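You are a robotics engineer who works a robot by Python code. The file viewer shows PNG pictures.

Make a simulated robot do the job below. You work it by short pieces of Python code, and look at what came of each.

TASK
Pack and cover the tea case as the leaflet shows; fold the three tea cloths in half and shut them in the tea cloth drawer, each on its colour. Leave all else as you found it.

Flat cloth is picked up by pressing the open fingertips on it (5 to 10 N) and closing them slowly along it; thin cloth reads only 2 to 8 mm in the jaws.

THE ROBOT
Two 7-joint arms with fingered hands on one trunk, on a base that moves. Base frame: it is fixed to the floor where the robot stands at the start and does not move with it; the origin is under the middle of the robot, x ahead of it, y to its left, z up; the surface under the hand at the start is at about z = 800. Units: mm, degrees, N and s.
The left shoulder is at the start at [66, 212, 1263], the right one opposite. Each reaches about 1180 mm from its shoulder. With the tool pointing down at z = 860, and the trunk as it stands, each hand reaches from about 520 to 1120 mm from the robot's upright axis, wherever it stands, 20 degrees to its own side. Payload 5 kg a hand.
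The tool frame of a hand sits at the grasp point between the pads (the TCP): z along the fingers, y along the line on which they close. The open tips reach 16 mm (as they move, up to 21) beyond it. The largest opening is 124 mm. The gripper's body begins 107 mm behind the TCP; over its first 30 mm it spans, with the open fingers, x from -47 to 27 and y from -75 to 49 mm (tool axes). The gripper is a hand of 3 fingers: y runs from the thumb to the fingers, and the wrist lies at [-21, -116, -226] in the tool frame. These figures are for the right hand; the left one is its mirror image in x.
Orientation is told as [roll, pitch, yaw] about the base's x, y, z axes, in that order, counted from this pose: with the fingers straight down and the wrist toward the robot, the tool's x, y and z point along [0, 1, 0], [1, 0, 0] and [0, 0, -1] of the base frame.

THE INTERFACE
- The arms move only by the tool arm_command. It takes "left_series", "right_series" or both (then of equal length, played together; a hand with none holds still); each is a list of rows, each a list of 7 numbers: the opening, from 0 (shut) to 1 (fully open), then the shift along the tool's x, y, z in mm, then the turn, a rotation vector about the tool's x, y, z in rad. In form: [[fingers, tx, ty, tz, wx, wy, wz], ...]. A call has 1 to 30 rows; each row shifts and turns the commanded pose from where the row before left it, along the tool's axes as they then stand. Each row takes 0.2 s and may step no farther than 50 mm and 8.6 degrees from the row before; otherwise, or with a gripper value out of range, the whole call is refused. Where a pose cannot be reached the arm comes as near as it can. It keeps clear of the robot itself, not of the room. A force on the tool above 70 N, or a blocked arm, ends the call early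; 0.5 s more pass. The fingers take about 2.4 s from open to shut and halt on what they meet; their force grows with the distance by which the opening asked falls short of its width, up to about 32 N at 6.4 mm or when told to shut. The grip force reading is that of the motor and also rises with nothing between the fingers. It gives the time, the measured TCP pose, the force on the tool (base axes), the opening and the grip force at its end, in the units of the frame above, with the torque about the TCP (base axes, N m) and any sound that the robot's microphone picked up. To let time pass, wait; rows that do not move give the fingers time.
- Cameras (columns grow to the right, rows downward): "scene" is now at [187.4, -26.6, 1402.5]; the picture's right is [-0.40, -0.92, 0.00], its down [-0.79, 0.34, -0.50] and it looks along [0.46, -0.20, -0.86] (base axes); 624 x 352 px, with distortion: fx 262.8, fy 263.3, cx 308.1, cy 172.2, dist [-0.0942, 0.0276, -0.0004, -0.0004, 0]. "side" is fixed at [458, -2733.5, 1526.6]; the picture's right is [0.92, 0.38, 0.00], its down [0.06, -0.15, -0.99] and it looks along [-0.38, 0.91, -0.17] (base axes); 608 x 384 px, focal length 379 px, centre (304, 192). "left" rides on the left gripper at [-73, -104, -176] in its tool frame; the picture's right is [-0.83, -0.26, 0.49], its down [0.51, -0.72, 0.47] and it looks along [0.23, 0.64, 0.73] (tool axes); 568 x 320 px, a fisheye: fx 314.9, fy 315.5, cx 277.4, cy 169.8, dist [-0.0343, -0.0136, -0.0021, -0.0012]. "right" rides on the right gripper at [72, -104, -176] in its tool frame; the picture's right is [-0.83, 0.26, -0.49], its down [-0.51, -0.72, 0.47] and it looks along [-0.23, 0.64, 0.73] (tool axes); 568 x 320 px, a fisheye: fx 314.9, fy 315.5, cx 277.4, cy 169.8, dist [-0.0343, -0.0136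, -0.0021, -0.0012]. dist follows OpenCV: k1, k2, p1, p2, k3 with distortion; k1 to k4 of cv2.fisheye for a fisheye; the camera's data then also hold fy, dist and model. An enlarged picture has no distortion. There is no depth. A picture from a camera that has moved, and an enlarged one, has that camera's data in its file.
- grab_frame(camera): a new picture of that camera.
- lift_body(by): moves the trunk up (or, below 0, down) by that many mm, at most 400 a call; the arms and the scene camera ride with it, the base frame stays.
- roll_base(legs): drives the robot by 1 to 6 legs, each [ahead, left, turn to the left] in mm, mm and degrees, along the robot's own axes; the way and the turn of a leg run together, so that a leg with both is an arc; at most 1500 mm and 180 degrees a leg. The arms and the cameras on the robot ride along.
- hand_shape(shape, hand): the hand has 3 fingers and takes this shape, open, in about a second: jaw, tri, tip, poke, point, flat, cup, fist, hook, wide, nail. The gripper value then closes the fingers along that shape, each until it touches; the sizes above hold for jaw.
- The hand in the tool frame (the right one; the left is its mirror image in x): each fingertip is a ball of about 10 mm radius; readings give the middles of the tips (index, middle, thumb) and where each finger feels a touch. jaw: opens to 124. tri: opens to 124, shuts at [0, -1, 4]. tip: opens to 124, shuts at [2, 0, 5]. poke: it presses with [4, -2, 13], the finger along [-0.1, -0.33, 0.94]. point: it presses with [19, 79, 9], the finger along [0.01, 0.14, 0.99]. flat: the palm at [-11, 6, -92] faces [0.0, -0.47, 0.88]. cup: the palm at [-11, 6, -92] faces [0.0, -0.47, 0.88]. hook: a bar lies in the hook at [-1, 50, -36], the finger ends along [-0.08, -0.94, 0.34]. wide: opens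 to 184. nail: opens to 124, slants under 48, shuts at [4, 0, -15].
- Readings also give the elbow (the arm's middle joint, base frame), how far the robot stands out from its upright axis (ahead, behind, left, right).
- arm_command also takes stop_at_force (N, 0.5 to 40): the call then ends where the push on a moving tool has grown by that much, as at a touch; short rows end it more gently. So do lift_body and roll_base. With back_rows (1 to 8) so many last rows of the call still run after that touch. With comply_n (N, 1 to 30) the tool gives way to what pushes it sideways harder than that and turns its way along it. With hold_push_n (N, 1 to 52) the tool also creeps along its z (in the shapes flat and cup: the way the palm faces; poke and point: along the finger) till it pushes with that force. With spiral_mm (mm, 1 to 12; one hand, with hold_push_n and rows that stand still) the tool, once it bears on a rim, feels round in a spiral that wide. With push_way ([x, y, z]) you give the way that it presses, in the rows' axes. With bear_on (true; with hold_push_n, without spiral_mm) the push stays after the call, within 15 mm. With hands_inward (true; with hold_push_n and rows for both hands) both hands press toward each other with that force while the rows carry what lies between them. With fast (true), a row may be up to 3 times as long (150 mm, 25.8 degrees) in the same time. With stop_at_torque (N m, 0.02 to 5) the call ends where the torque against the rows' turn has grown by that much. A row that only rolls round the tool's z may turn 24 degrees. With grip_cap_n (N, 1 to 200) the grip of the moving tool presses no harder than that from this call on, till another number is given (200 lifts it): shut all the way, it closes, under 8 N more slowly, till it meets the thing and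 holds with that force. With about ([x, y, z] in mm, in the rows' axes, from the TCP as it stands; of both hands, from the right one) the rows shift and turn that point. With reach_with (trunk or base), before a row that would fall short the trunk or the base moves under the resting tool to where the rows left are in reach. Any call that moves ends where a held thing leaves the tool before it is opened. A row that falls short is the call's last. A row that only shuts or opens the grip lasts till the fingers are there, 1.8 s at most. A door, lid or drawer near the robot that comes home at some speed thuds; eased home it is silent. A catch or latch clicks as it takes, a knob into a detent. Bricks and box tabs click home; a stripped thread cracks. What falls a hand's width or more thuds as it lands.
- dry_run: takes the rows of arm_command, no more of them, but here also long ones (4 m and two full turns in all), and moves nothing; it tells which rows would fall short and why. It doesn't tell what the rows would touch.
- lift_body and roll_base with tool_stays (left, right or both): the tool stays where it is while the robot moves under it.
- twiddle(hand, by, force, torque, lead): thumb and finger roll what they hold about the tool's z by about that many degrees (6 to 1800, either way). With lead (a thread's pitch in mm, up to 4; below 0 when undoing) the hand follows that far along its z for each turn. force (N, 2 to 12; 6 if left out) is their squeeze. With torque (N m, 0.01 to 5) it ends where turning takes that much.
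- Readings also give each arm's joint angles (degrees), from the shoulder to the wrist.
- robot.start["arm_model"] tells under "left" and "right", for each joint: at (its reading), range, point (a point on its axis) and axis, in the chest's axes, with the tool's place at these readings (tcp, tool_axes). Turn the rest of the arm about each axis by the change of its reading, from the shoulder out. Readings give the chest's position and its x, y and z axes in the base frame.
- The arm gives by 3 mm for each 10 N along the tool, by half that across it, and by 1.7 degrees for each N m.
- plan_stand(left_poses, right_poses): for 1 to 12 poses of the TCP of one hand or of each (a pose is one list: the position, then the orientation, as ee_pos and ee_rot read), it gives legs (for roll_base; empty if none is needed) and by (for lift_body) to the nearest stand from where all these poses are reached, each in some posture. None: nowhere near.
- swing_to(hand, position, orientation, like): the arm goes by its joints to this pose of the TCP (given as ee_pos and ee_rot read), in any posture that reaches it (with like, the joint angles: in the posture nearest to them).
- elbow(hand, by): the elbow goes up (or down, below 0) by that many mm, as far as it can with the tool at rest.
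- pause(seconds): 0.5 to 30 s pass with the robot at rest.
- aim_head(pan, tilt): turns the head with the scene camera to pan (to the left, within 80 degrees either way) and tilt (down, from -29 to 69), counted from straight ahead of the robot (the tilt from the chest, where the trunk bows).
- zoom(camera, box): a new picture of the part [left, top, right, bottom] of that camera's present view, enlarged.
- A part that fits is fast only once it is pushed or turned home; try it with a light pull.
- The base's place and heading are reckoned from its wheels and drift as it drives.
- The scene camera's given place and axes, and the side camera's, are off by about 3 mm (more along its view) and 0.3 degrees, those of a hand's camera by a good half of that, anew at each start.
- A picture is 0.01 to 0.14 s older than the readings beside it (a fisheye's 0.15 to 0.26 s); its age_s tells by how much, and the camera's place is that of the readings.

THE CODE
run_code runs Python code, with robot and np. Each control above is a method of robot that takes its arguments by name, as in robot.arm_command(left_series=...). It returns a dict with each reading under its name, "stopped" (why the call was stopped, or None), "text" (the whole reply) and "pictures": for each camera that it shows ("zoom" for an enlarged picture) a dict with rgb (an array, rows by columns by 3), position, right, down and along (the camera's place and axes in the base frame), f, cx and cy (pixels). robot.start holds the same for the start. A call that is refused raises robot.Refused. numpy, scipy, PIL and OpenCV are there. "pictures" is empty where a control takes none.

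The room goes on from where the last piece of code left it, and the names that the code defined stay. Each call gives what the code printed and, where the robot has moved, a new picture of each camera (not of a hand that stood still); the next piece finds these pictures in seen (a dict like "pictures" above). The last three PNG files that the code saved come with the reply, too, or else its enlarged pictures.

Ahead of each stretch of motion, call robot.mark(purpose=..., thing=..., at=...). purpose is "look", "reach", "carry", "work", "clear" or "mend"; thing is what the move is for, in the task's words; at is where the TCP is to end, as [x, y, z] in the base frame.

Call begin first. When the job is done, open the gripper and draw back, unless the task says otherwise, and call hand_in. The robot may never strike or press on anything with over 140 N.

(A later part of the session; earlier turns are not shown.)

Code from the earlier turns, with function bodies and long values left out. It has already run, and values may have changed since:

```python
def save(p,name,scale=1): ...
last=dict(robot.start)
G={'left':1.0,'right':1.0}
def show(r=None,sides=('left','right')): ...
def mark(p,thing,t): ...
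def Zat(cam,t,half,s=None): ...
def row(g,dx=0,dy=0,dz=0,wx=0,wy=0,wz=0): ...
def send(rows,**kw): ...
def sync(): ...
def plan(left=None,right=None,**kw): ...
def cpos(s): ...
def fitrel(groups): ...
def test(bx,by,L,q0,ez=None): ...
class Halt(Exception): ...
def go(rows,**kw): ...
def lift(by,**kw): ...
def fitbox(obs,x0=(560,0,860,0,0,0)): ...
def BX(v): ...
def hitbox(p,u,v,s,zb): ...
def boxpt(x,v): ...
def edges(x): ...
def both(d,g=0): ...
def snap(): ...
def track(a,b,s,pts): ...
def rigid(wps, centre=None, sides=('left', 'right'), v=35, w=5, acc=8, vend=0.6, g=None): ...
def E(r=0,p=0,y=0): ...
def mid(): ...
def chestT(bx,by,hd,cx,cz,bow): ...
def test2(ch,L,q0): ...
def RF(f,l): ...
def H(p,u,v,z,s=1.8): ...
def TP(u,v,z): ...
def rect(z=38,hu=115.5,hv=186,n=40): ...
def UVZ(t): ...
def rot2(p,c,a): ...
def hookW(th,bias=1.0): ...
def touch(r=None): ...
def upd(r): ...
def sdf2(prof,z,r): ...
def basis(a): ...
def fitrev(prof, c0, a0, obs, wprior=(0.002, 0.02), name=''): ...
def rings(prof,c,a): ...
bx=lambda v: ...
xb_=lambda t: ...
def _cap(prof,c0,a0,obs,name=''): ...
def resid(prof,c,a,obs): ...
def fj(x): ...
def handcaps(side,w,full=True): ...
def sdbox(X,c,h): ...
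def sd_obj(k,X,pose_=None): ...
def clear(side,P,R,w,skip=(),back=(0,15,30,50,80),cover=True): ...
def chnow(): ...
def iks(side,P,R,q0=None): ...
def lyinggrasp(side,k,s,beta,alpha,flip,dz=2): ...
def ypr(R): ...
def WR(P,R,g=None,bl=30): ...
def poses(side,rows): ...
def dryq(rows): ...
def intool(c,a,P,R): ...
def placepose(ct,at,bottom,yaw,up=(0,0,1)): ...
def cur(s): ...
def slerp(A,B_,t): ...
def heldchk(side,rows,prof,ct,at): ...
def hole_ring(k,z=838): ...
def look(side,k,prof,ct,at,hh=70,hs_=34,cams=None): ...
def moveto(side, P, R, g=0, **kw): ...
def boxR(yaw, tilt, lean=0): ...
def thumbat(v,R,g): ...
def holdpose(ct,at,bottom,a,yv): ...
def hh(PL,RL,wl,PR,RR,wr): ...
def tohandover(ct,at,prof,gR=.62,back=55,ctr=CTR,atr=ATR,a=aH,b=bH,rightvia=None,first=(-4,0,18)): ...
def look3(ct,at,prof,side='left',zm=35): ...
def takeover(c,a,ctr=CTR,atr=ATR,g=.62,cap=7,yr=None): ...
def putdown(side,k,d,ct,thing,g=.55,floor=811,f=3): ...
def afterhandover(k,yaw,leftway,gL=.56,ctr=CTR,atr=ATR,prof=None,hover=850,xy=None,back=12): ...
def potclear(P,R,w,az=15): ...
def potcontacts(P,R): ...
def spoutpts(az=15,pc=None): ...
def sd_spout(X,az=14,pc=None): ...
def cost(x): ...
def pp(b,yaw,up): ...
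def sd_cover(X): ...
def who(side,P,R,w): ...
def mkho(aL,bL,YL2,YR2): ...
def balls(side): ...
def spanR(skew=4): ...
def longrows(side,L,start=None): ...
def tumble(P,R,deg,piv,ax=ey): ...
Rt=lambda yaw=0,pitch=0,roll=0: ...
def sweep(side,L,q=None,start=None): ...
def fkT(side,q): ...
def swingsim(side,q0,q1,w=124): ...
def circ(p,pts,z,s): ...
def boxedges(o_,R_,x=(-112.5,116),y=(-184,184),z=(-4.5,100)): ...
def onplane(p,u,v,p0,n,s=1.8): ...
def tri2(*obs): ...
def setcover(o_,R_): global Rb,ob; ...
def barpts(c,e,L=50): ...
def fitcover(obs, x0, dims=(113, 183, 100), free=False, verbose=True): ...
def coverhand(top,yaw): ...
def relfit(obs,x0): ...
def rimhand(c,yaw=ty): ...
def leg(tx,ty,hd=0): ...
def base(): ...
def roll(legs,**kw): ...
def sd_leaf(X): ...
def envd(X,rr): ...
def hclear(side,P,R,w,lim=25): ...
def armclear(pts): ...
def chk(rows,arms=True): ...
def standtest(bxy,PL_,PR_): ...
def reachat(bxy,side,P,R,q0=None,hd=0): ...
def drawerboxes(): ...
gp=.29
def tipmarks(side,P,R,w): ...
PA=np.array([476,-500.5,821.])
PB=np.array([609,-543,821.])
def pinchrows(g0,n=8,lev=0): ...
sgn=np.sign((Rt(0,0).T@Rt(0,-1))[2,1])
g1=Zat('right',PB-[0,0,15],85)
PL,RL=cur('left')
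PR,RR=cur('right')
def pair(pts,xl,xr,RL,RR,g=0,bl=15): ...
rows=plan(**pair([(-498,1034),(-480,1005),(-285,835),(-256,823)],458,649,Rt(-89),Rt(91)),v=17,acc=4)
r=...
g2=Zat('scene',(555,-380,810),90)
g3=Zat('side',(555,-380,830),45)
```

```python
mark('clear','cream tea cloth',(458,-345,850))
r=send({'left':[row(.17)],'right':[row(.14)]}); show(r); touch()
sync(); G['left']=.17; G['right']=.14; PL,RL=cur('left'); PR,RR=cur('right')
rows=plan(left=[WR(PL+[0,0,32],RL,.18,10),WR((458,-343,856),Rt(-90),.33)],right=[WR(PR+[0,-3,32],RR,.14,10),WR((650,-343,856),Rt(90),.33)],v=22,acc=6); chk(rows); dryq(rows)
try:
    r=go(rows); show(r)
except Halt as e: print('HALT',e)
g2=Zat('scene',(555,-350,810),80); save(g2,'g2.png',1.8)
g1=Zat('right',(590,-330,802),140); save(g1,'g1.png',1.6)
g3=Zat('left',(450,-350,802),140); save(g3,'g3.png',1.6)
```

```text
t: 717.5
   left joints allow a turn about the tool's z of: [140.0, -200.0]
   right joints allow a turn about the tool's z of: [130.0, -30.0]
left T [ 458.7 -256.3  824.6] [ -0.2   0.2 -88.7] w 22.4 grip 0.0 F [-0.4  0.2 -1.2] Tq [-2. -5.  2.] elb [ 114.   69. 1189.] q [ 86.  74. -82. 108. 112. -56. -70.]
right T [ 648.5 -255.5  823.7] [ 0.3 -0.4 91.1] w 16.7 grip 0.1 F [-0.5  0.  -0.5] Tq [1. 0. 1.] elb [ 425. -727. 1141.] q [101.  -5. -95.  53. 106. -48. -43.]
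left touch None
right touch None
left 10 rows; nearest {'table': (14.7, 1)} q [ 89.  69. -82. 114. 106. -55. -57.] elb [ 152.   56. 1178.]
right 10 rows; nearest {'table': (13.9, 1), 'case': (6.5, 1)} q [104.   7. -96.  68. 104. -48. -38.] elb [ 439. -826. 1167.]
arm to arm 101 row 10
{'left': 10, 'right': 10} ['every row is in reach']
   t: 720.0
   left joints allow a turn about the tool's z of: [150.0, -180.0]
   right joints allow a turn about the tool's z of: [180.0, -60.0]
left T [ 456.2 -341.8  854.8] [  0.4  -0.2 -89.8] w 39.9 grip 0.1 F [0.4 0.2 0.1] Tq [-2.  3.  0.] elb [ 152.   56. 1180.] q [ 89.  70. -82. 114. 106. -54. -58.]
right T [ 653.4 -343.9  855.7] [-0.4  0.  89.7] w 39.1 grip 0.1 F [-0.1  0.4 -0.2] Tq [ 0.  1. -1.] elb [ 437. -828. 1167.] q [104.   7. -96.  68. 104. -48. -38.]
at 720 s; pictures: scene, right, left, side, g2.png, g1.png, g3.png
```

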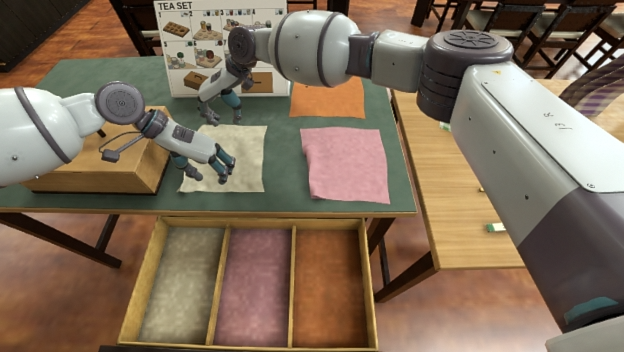

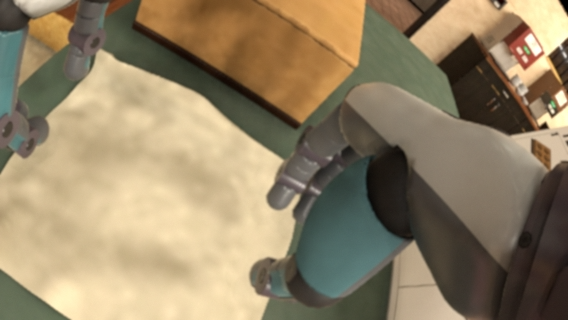

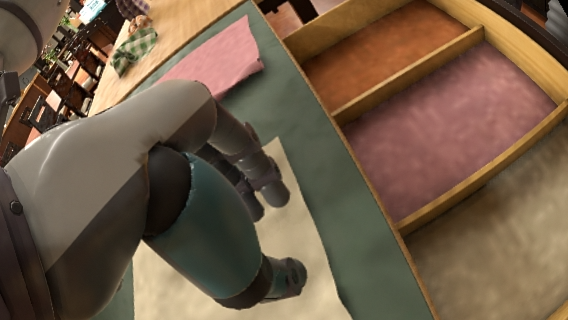

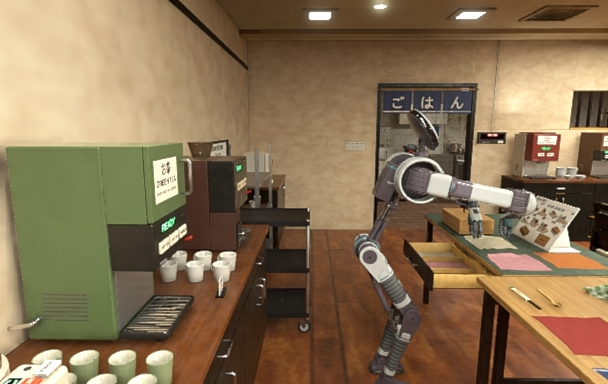

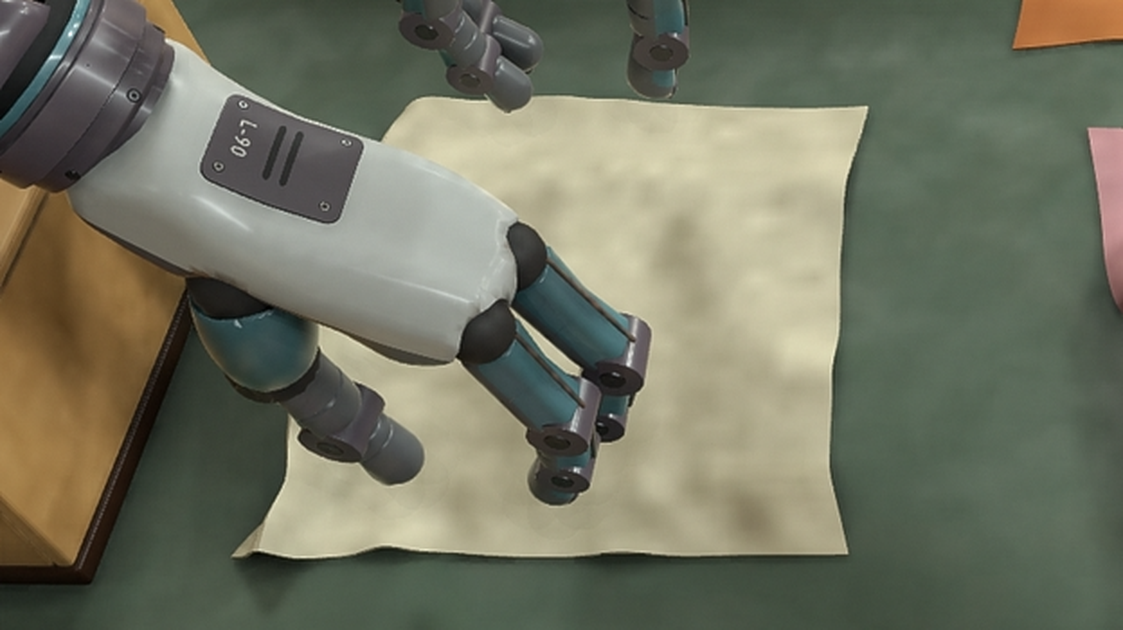

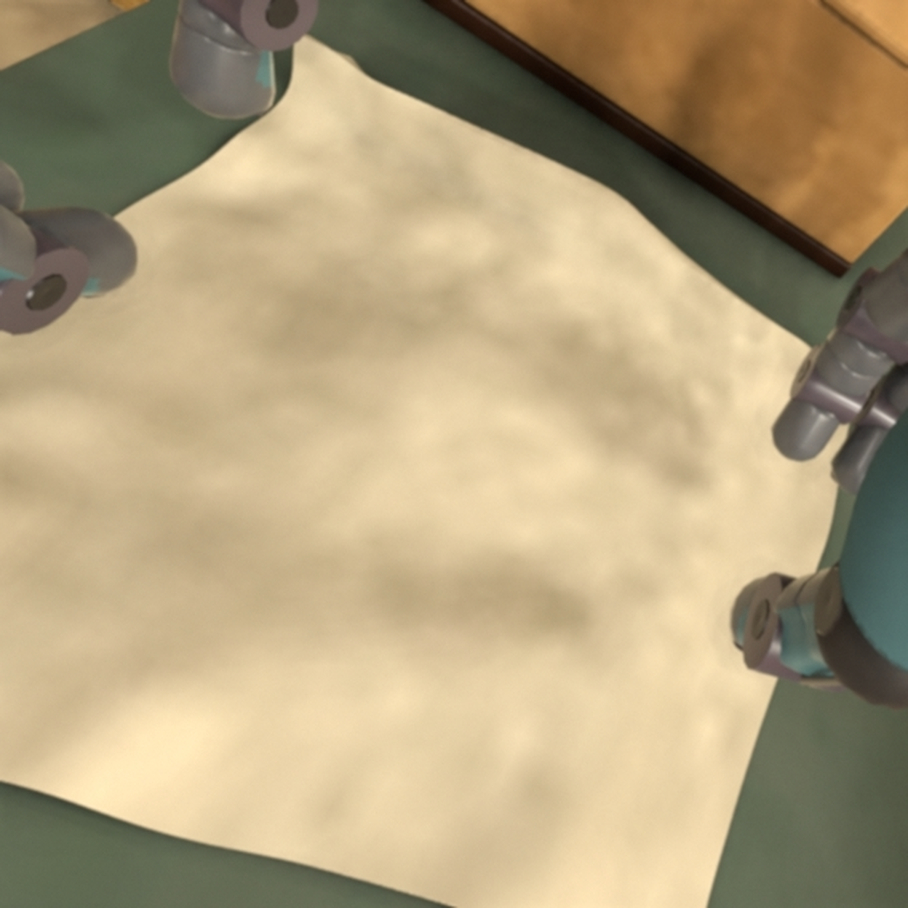

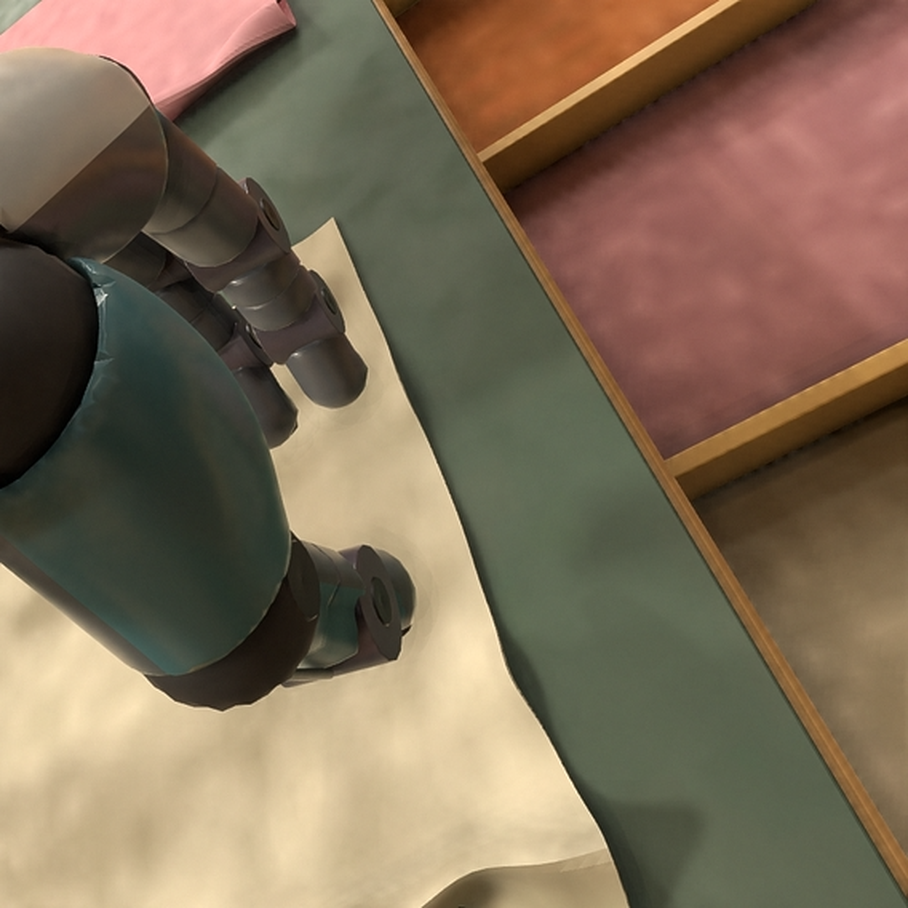

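```python
for n,(u,v) in dict(FR=(868,106),R1=(845,200),R2=(838,340),R3=(830,450),NR=(848,553),N1=(700,555),N2=(520,557),NL=(232,556),NL2=(262,527),L1=(286,480),L2=(289,420),L3=(380,140),FL=(420,98),F1=(560,96),F2=(750,106)).items(): print(n,H(g2,u,v,801.5).round(1),end='; ')
print(); print('right cam',[H(g1,u,v,801.5,1.6).round().tolist() for u,v in [(303,37),(380,82),(610,188),(700,265),(812,347),(838,500),(775,685),(708,905),(0,781),(230,852),(455,906)]])
print('left cam',[H(g3,u,v,801.5,1.6).round().tolist() for u,v in [(333,217),(430,440),(505,655),(610,855),(630,905),(425,905),(500,868)]])
print('left edge heights',tri2((g2,232,556,1.8),(g1,303,37,1.6)))
g4=Zat('side',(555,-300,815),30); save(g4,'g3.png',1.8)
g5=Zat('scene',(640,-270,805),35); save(g5,'g2.png',1.8)
g6=Zat('left',(520,-240,805),120); save(g6,'g1.png',1.6)
```

```text
FR [ 685.  -459.9  801.5]; R1 [ 627.1 -454.8  801.5]; R2 [ 548.9 -459.4  801.5]; R3 [ 493.3 -461.6  801.5]; NR [ 445.2 -473.6  801.5]; N1 [ 444.2 -415.8  801.5]; N2 [ 443.1 -345.7  801.5]; NL [ 443.3 -233.1  801.5]; NL2 [ 456.5 -241.1  801.5]; L1 [ 478.4 -244.6  801.5]; L2 [ 507.5 -237.9  801.5]; L3 [ 663.  -237.4  801.5]; FL [ 689.6 -249.7  801.5]; F1 [ 691.1 -315.   801.5]; F2 [ 684.8 -404.9  801.5]; 
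right cam [[430.0, -234.0, 802.0], [459.0, -233.0, 802.0], [550.0, -214.0, 802.0], [599.0, -225.0, 802.0], [661.0, -231.0, 802.0], [693.0, -296.0, 802.0], [687.0, -373.0, 802.0], [685.0, -435.0, 802.0], [524.0, -457.0, 802.0], [570.0, -456.0, 802.0], [620.0, -453.0, 802.0]]
left cam [[442.0, -478.0, 802.0], [439.0, -368.0, 802.0], [442.0, -300.0, 802.0], [437.0, -252.0, 802.0], [437.0, -243.0, 802.0], [484.0, -256.0, 802.0], [463.0, -257.0, 802.0]]
left edge heights (array([ 436.7, -240.9,  811.5]), np.float64(1.7040335814296064))
at 720 s; pictures: g3.png, g2.png, g1.png
```

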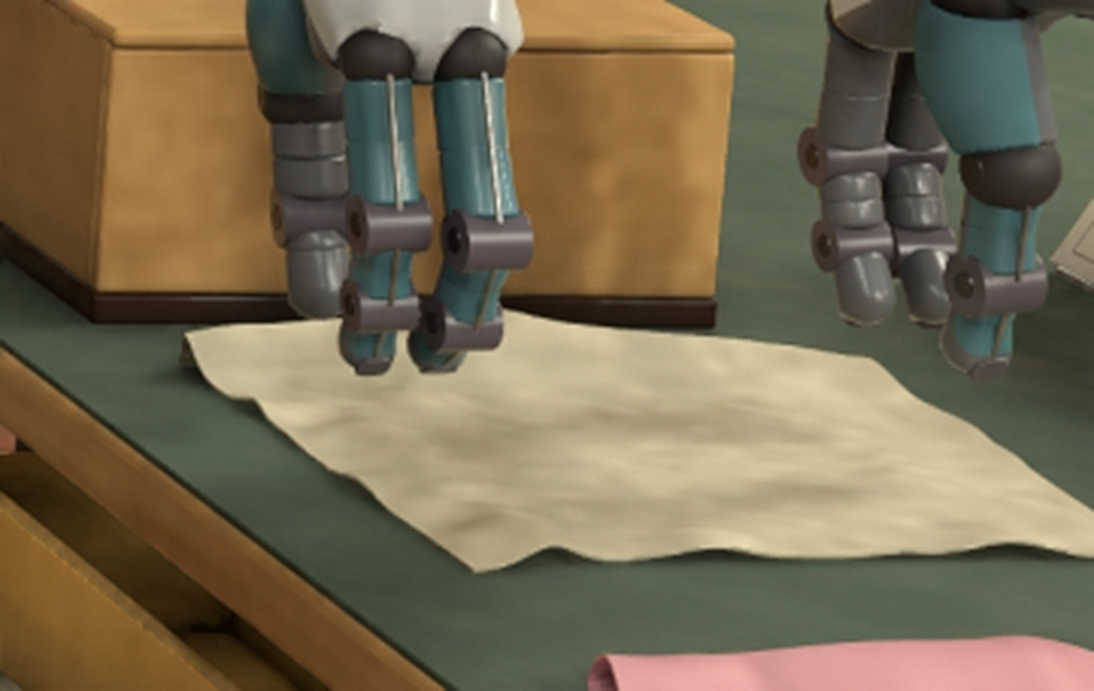

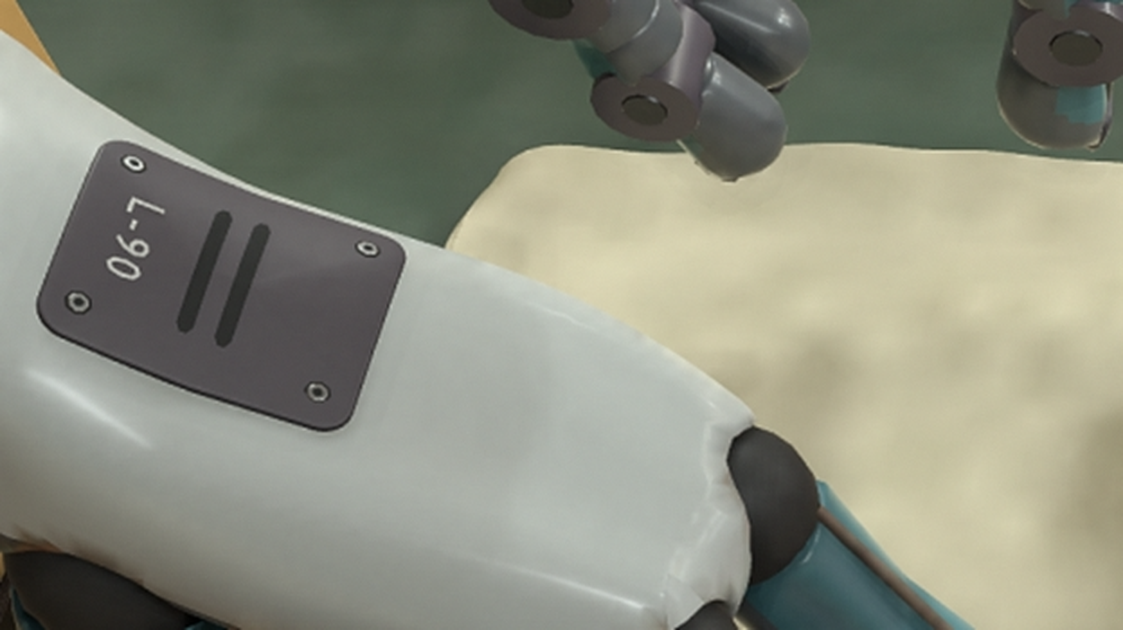

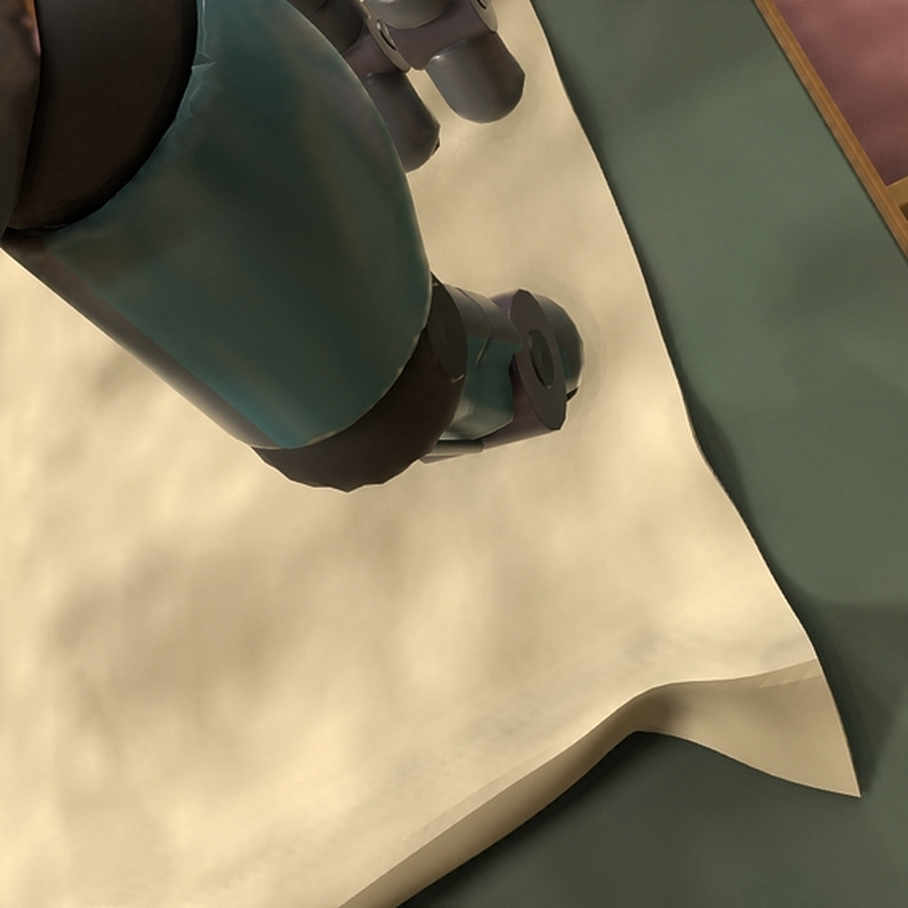

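```python
cor,e=tri2((g2,232,557,1.8),(g6,860,796,1.6)); cr,e2=tri2((g1,303,37,1.6),(g6,817,660,1.6)); print(cor,e,cr,e2)
pts=[H(g3,333,217,801.5,1.6),H(g3,430,440,802,1.6),H(g3,505,655,804,1.6),H(g6,760,560,802,1.6),cr,cor]; print(np.round(pts),np.linalg.norm(np.diff(pts,axis=0),axis=1).sum())
print('corner by left cam',H(g6,860,796,801.5,1.6),'edge',H(g6,637,731,801.5,1.6),H(g6,400,905,801.5,1.6))
pts=[H(g2,u,v,803) for u,v in [(868,106),(845,200),(838,340),(830,450),(848,553)]]; print('right edge',np.linalg.norm(np.diff(pts,axis=0),axis=1).sum())
gP=Zat('scene',(690,-680,802),95); save(gP,'g2.png',1.8)
```

```text
[ 439.8 -234.   803.8] 1.7533967128257995 [ 436.6 -249.6  814.9] 4.134099672178398
[[ 442. -478.  802.]
 [ 439. -367.  802.]
 [ 442. -300.  804.]
 [ 440. -272.  802.]
 [ 437. -250.  815.]
 [ 440. -234.  804.]] 251.56080287627842
corner by left cam [ 438.8 -233.1  801.5] edge [ 475.6 -253.1  801.5] [ 536.  -240.6  801.5]
right edge 241.01492417217725
at 720 s; pictures: g2.png
```

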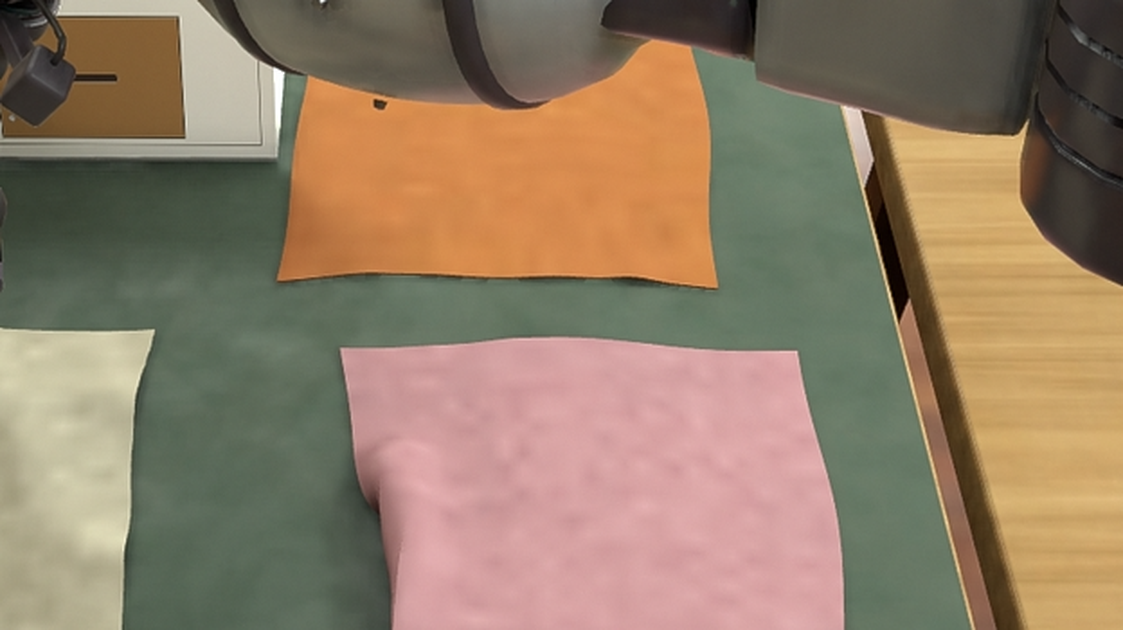

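```python
def pinchline(pl,pr,thing,g=.33,yl=None,yr=None,via=None,z=820.5,RL=None,RR=None):
    a=np.degrees(np.arctan2(pr[1]-pl[1],pr[0]-pl[0])); RL=Rt(a-90) if RL is None else RL; RR=Rt(a+90) if RR is None else RR
    mark('reach',thing,(*pl,815))
    rows=plan(left=[WR((*pl,z+12),RL,g,6),WR((*pl,z),RL,g)],right=[WR((*pr,z+12),RR,g,6),WR((*pr,z),RR,g)],v=14,acc=5); chk(rows); dryq(rows)
    r=go(rows); show(r)
def pressclose(g=.33,f=7):
    r=send({'left':[row(g)]*4,'right':[row(g)]*4},hold_push_n=f); show(r)
    if r['stopped']: raise Halt('press')
    r=send({'left':pinchrows(g,10),'right':pinchrows(g,10)},hold_push_n=f); show(r); print(last['left_fingertips'],last['right_fingertips'])
sync(); G['left']=G['right']=.33
try:
    pinchline((461,-350),(660,-330.5),'cream tea cloth',RL=Rt(-85.7),RR=Rt(94.3)); pressclose()
except Halt as e: print('HALT',e)
g2=Zat('scene',(555,-350,810),80); save(g2,'g2.png',1.8)
g1=Zat('right',(600,-335,810),130); save(g1,'g1.png',1.6)
g3=Zat('left',(455,-350,810),120); save(g3,'g3.png',1.6)
```

```text
left 6 rows; nearest {'table': (5.5, 6)} q [ 87.  68. -84. 113. 102. -50. -54.] elb [ 156.   52. 1166.]
right 6 rows; nearest {'table': (5.5, 6)} q [101.   3. -94.  60. 107. -51. -48.] elb [ 433. -793. 1139.]
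arm to arm 104 row 6
{'left': 6, 'right': 6} ['every row is in reach']
   t: 721.7
   left joints allow a turn about the tool's z of: [160.0, -180.0]
   right joints allow a turn about the tool's z of: [30.0, -40.0]
left T [ 458.3 -349.7  819.7] [ -0.2   0.1 -85.9] w 39.9 grip 0.1 F [-0.   0.1 -0.3] Tq [-0.  1. -2.] elb [ 155.   51. 1164.] q [ 86.  68. -83. 113. 102. -50. -54.]
right T [ 661.3 -329.2  819.3] [ 0.   0.1 94.2] w 39.2 grip 0.2 F [0.1 0.6 0.8] Tq [ 0. -1.  3.] elb [ 428. -795. 1134.] q [100.   3. -93.  60. 106. -51. -48.]
   t: 723.1
   left joints allow a turn about the tool's z of: [160.0, -180.0]
   right joints allow a turn about the tool's z of: [170.0, -40.0]
left T [ 459.6 -351.1  816.6] [ -0.2  -0.1 -85.9] w 41.1 grip 0.0 F [ 0.2 -0.2  6.8] Tq [-6.  5. -6.] elb [ 157.   52. 1162.] q [ 86.  68. -83. 113. 102. -50. -54.]
right T [ 661.5 -330.4  816.7] [-0.1  0.  94.2] w 41.0 grip 0.0 F [ 0.7 -0.4  6.8] Tq [ 3.  4. -4.] elb [ 431. -790. 1135.] q [100.   3. -93.  59. 106. -51. -48.]
   t: 728.6
   left joints allow a turn about the tool's z of: [160.0, -180.0]
   right joints allow a turn about the tool's z of: [170.0, -40.0]
left T [ 460.2 -349.1  815.2] [ -0.2   0.  -85.9] w 6.3 grip 24.9 F [2.2 1.  6.6] Tq [-5.  6.  5.] elb [ 157.   51. 1160.] q [ 86.  68. -83. 112. 102. -50. -54.]
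right T [ 660.8 -330.7  816. ] [ 0.  -0.1 94.2] w 8.6 grip 24.9 F [-1.6 -0.5  6.4] Tq [5. 6. 1.] elb [ 428. -789. 1129.] q [100.   3. -93.  59. 106. -51. -49.]
[[-9.5, 11.3, 4.2], [15.4, 7.7, 1.2], [-1.1, -5.4, 0.9]] [[8.4, 11.4, 3.4], [-14.4, 13.3, 3.3], [1.0, -6.6, 1.2]]
at 729 s; pictures: scene, right, left, side, g2.png, g1.png, g3.png
```

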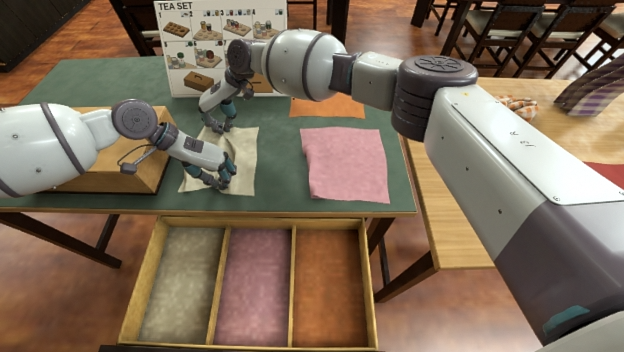

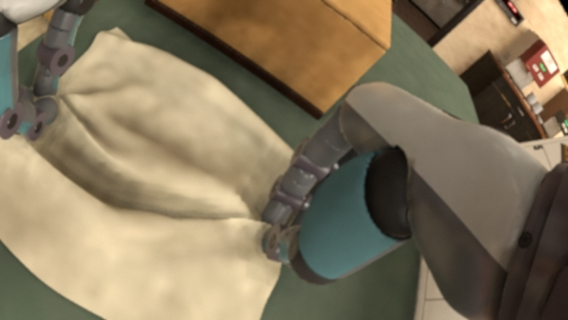

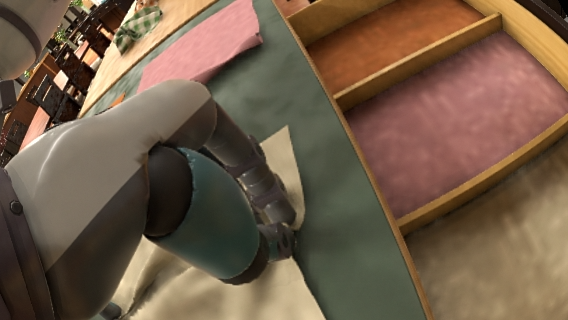

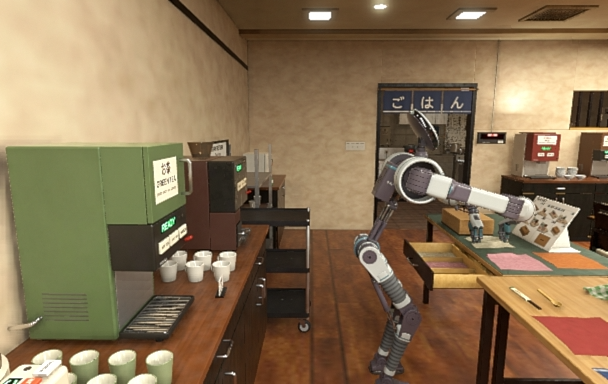

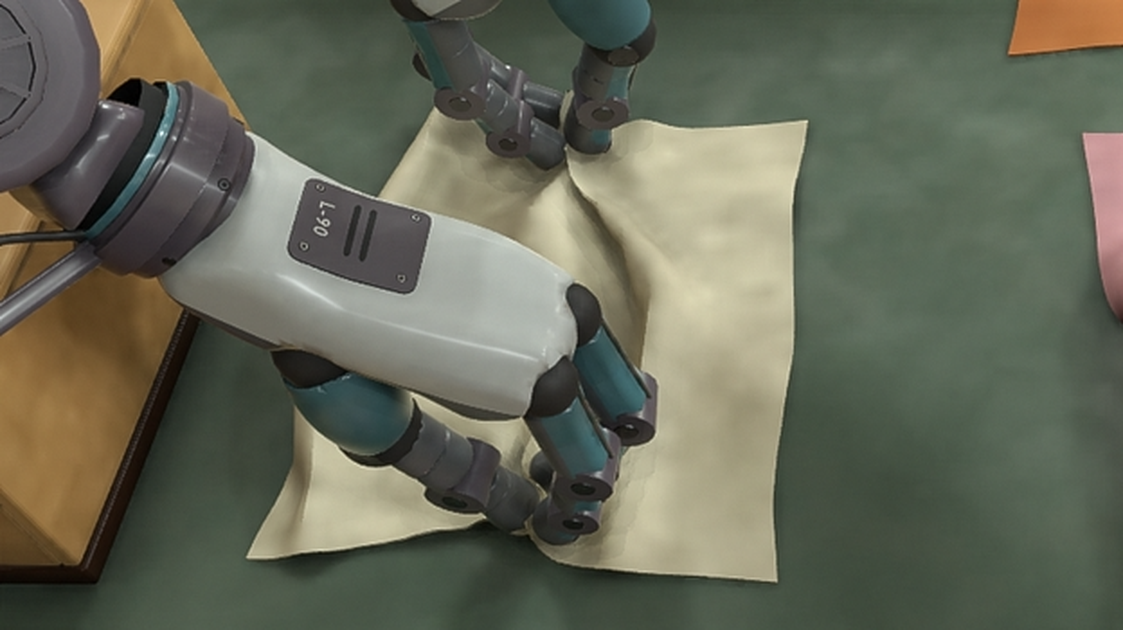

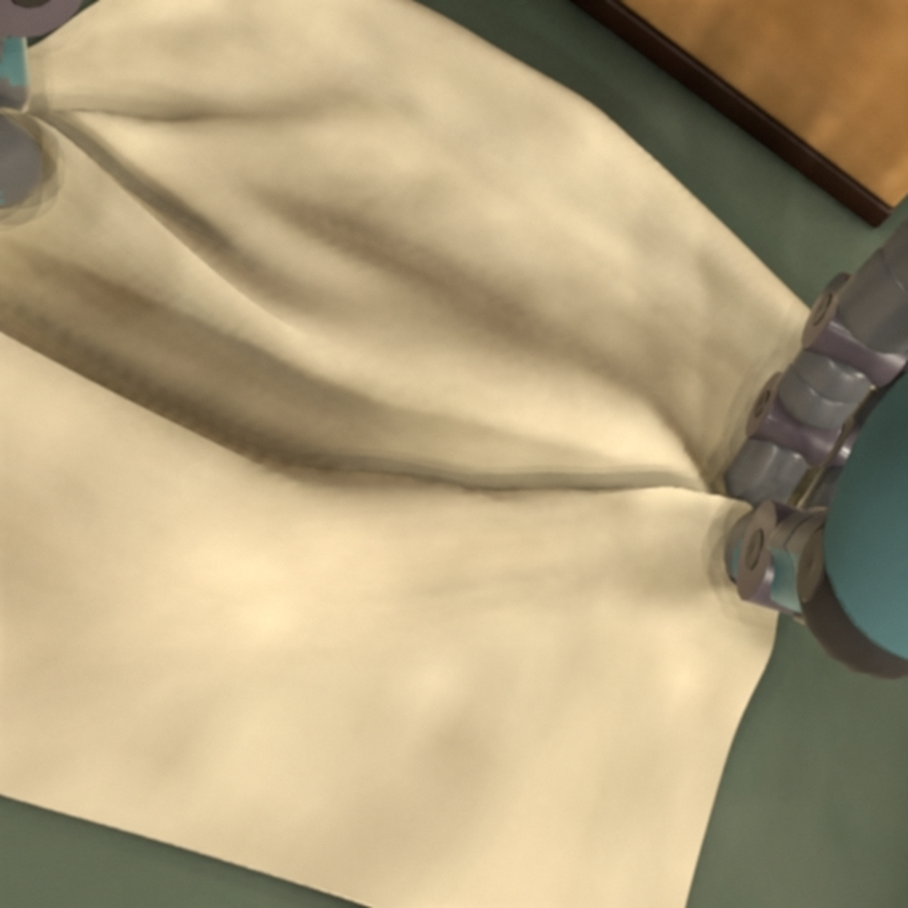

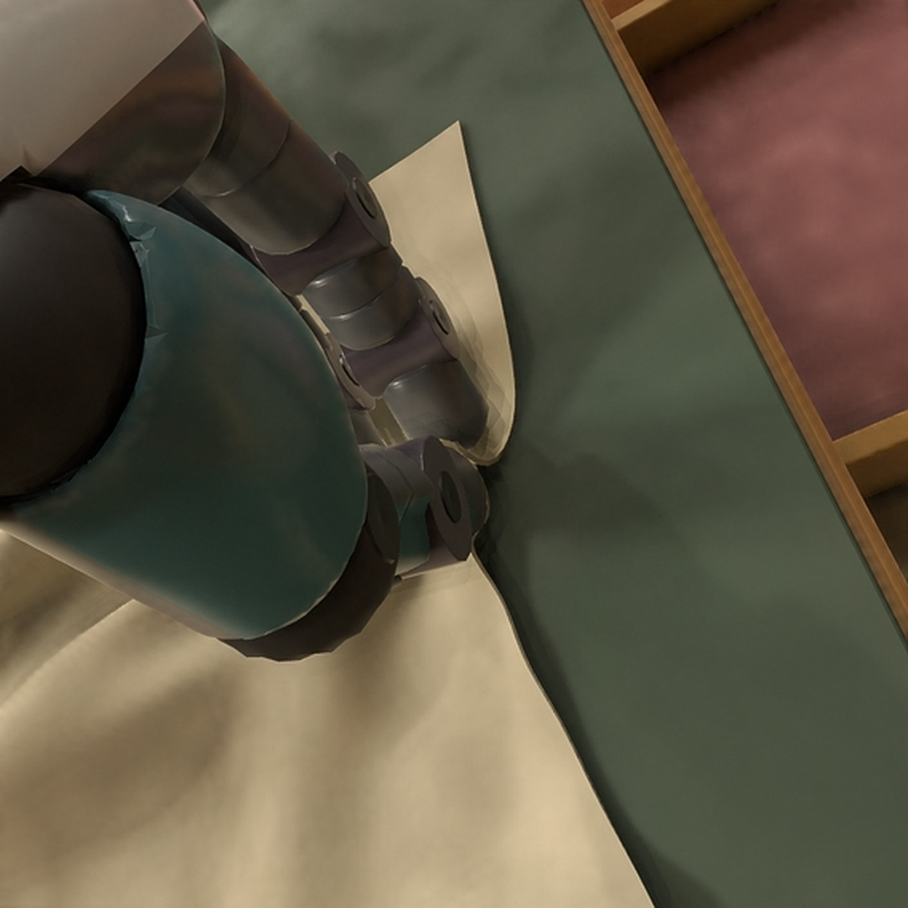

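```python
sync(); G['left']=0; G['right']=0; PL,RL=cur('left'); PR,RR=cur('right'); sep=np.linalg.norm(PR-PL)+1; print(sep)
def two(c,a,z,bl=30,sep_=None,lean=0):
    s_=(sep_ or sep)/2; u=np.array([np.cos(np.radians(a)),np.sin(np.radians(a))])
    return WR((*(np.array(c)-u*s_),z),E(lean,0,0)@Rt(a-90),0,bl),WR((*(np.array(c)+u*s_),z),E(lean,0,0)@Rt(a+90),0,bl)
def twoplan(L,**kw): return plan(left=[l[0] for l in L],right=[l[1] for l in L],**kw)
c0=(PL+PR)[:2]/2
rows=twoplan([two(c0,5,870,20),two(c0-[15,0],4,955,40),two((270,-260),0,950,50),two((242,-235),0,835)],v=24,acc=5); chk(rows); dryq(rows)
mark('work','cream tea cloth',(141,-235,835))
try:
    r=go(rows); show(r)
except Halt as e: print('HALT',e)
g2=Zat('scene',(240,-250,760),110); save(g2,'g2.png',1.8)
g3=Zat('side',(240,-240,780),40); save(g3,'g3.png',1.8)
g1=Zat('right',(240,-235,770),130); save(g1,'g1.png',1.6)
```

```text
202.4500682551387
left 27 rows; nearest {'table': (6.0, 1), 'ikerr': (-9.2, 19)} q [ 77. 108. -96. 140. 108. -39. -82.] elb [-125.   88. 1328.]
right 27 rows; nearest {'table': (6.8, 1)} q [ 106.    1. -106.  102.   64.  -41.   22.] elb [ 437. -773. 1173.]
arm to arm 106 row 1
{'left': 27, 'right': 27} ['left hand would fall short: row 18, 19 (row 18: joint 4 at its end (1 is at the shoulder); short by 13.0 mm and 0.0 degrees; another posture of the arm reaches the last pose; with reach_with the robot looks for a place from which the rows are in reach)']
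   t: 732.9
   left hand out of reach, approached as far as the arm can: row 18 (row 18: joint 4 at its end (1 is at the shoulder); short by 11.0 mm and 0.0 degrees)
   left joints allow a turn about the tool's z of: [110.0, 0.0]
   right joints allow a turn about the tool's z of: [110.0, -180.0]
left T [ 209.6 -270.9  947.3] [ -0.3   0.4 -89.4] w 5.0 grip 25.4 F [-0.  -0.1  0. ] Tq [ 7.  3. -1.] elb [-112.   91. 1305.] q [ 89. 106. -83. 144. 113. -53. -65.]
right T [ 398.8 -267.9  941.5] [ 0.3  0.5 90.7] w 8.3 grip 24.8 F [-0.1 -1.  -0.3] Tq [2. 1. 2.] elb [ 450. -816. 1255.] q [ 116.    6. -102.  104.   81.  -43.   11.]
HALT fell short
at 734 s; pictures: scene, right, left, side, g2.png, g3.png, g1.png
```

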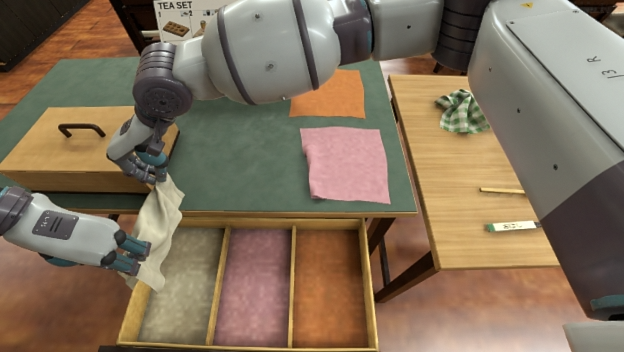

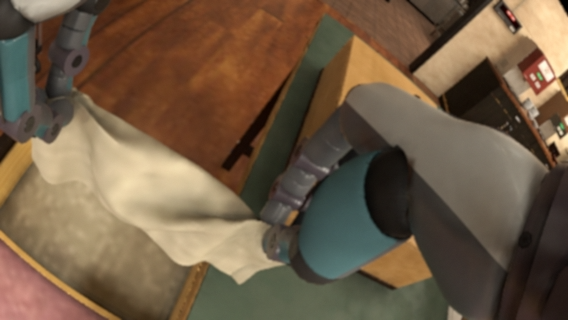

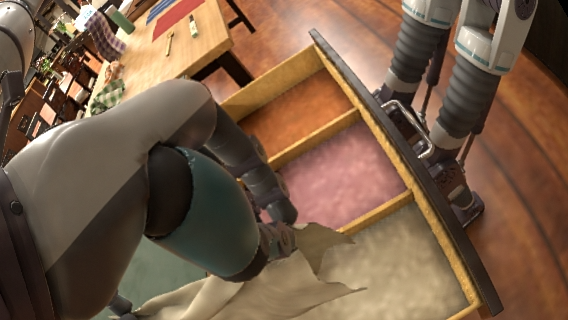

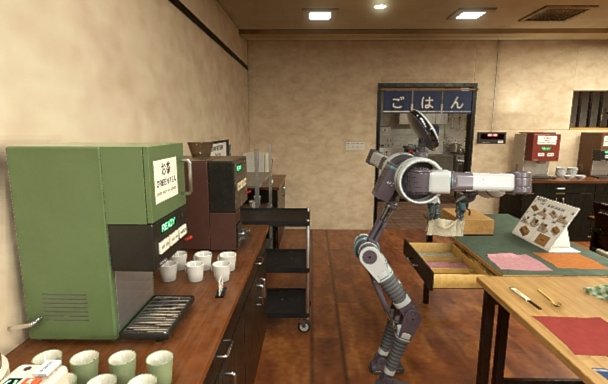

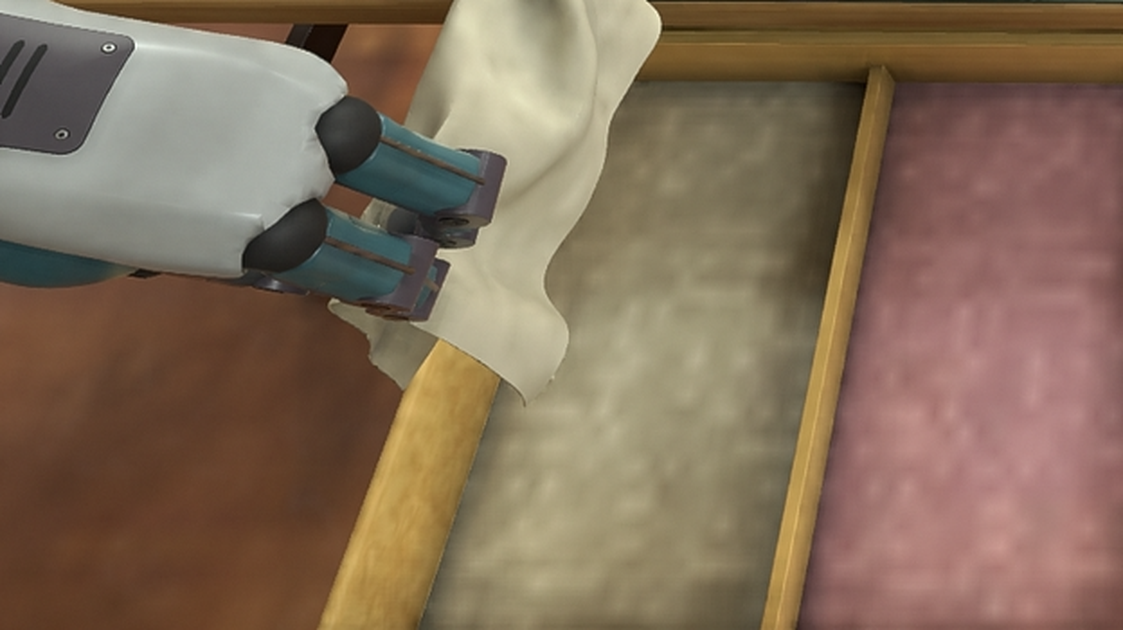

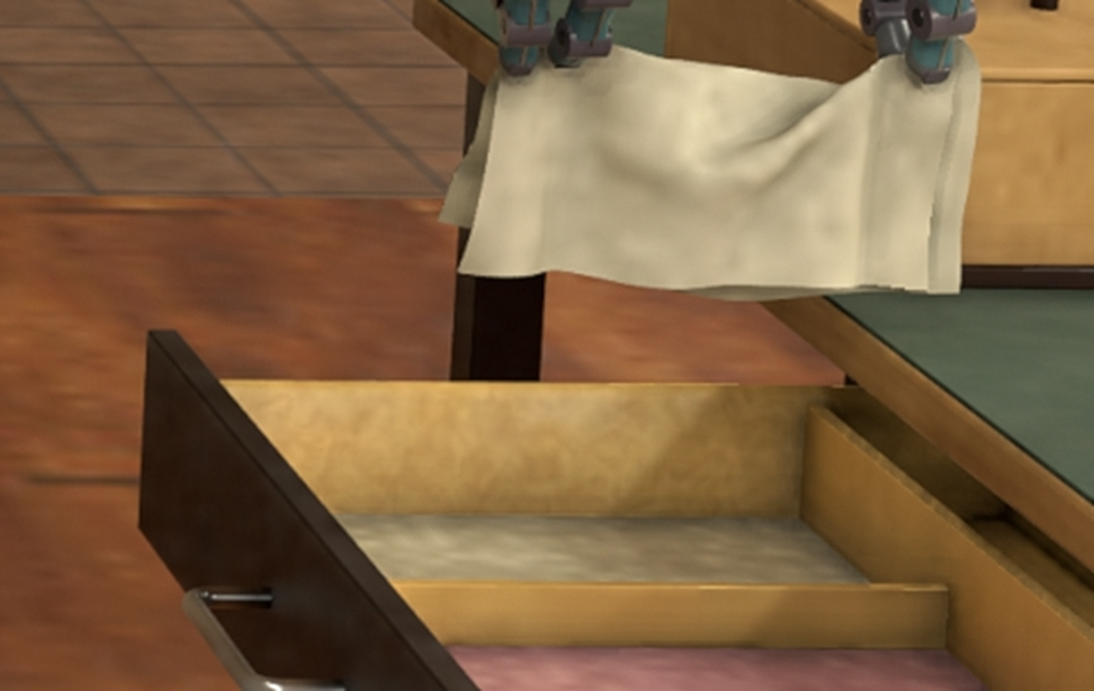

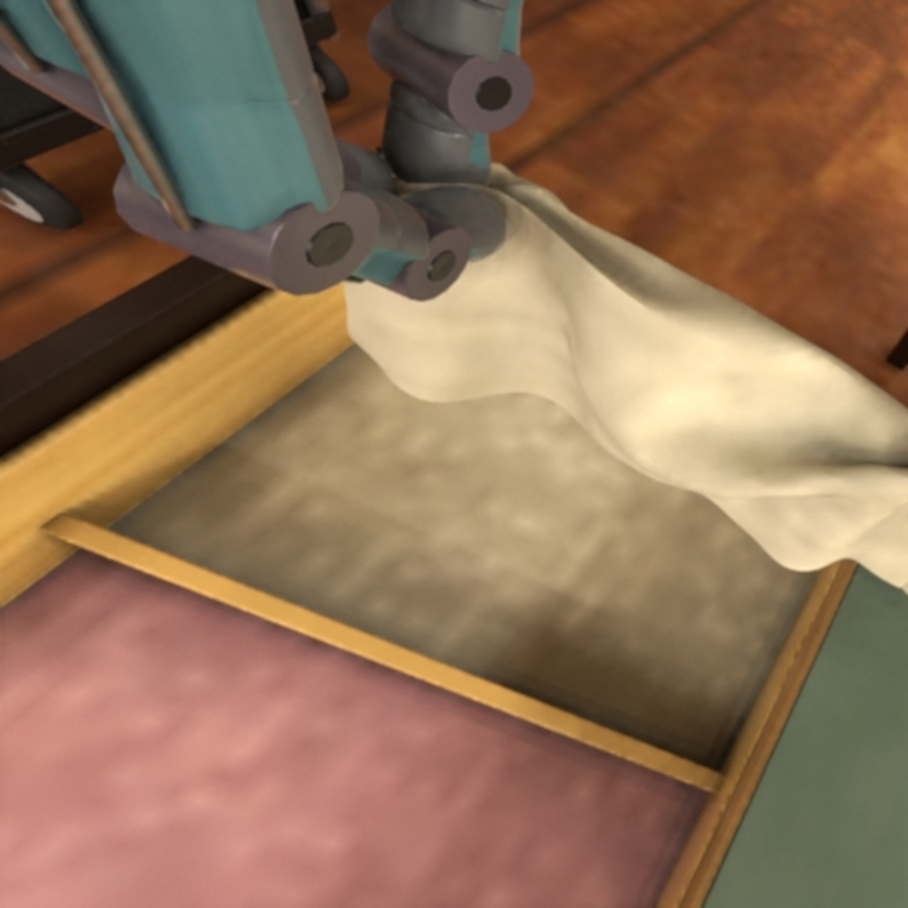

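```python
def dryq(rows,must=True):
    t=robot.dry_run(**{s+'_series':rows[s][:30] for s in rows})['text']; ls=[l for l in t.split('\n') if 'fingertips at' not in l]; print({s:len(rows[s]) for s in rows},ls)
    if must and any('short' in l for l in ls): raise Halt('dry run')
sync(); G['left']=0; G['right']=0
rows=twoplan([two((298,-225),0,932,15),two((256,-200),0,915,15),two((243,-226),0,858,10),two((242,-238),0,828)],v=18,acc=4); chk(rows)
try:
    dryq(rows); r=go(rows); show(r)
except Halt as e: print('HALT',e)
g2=Zat('scene',(240,-250,760),110); save(g2,'g2.png',1.8)
g3=Zat('side',(240,-240,770),40); save(g3,'g3.png',1.8)
g1=Zat('left',(150,-238,760),110); save(g1,'g1.png',1.6)
```

```text
left 16 rows; nearest {} q [  82.  108. -101.  140.  106.  -39.  -81.] elb [-128.   88. 1314.]
right 16 rows; nearest {} q [ 107.    0. -108.  103.   63.  -39.   24.] elb [ 442. -771. 1180.]
arm to arm 96 row 1
{'left': 16, 'right': 16} ['every row is in reach']
   t: 737.5
   left joints allow a turn about the tool's z of: [100.0, -30.0]
   right joints allow a turn about the tool's z of: [140.0, -130.0]
left T [ 137.6 -238.3  826.5] [  0.2  -0.2 -90.4] w 5.0 grip 24.6 F [0.3 0.5 0.4] Tq [1. 3. 3.] elb [-124.   89. 1316.] q [  81.  107. -101.  140.  106.  -39.  -82.]
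right T [ 341.7 -236.6  828.3] [-0.4 -0.3 89.8] w 8.2 grip 24.7 F [-0.8  0.4  0.5] Tq [-2.  3. -2.] elb [ 434. -774. 1158.] q [ 104.    1. -106.  102.   61.  -42.   22.]
at 738 s; pictures: scene, right, left, side, g2.png, g3.png, g1.png
```

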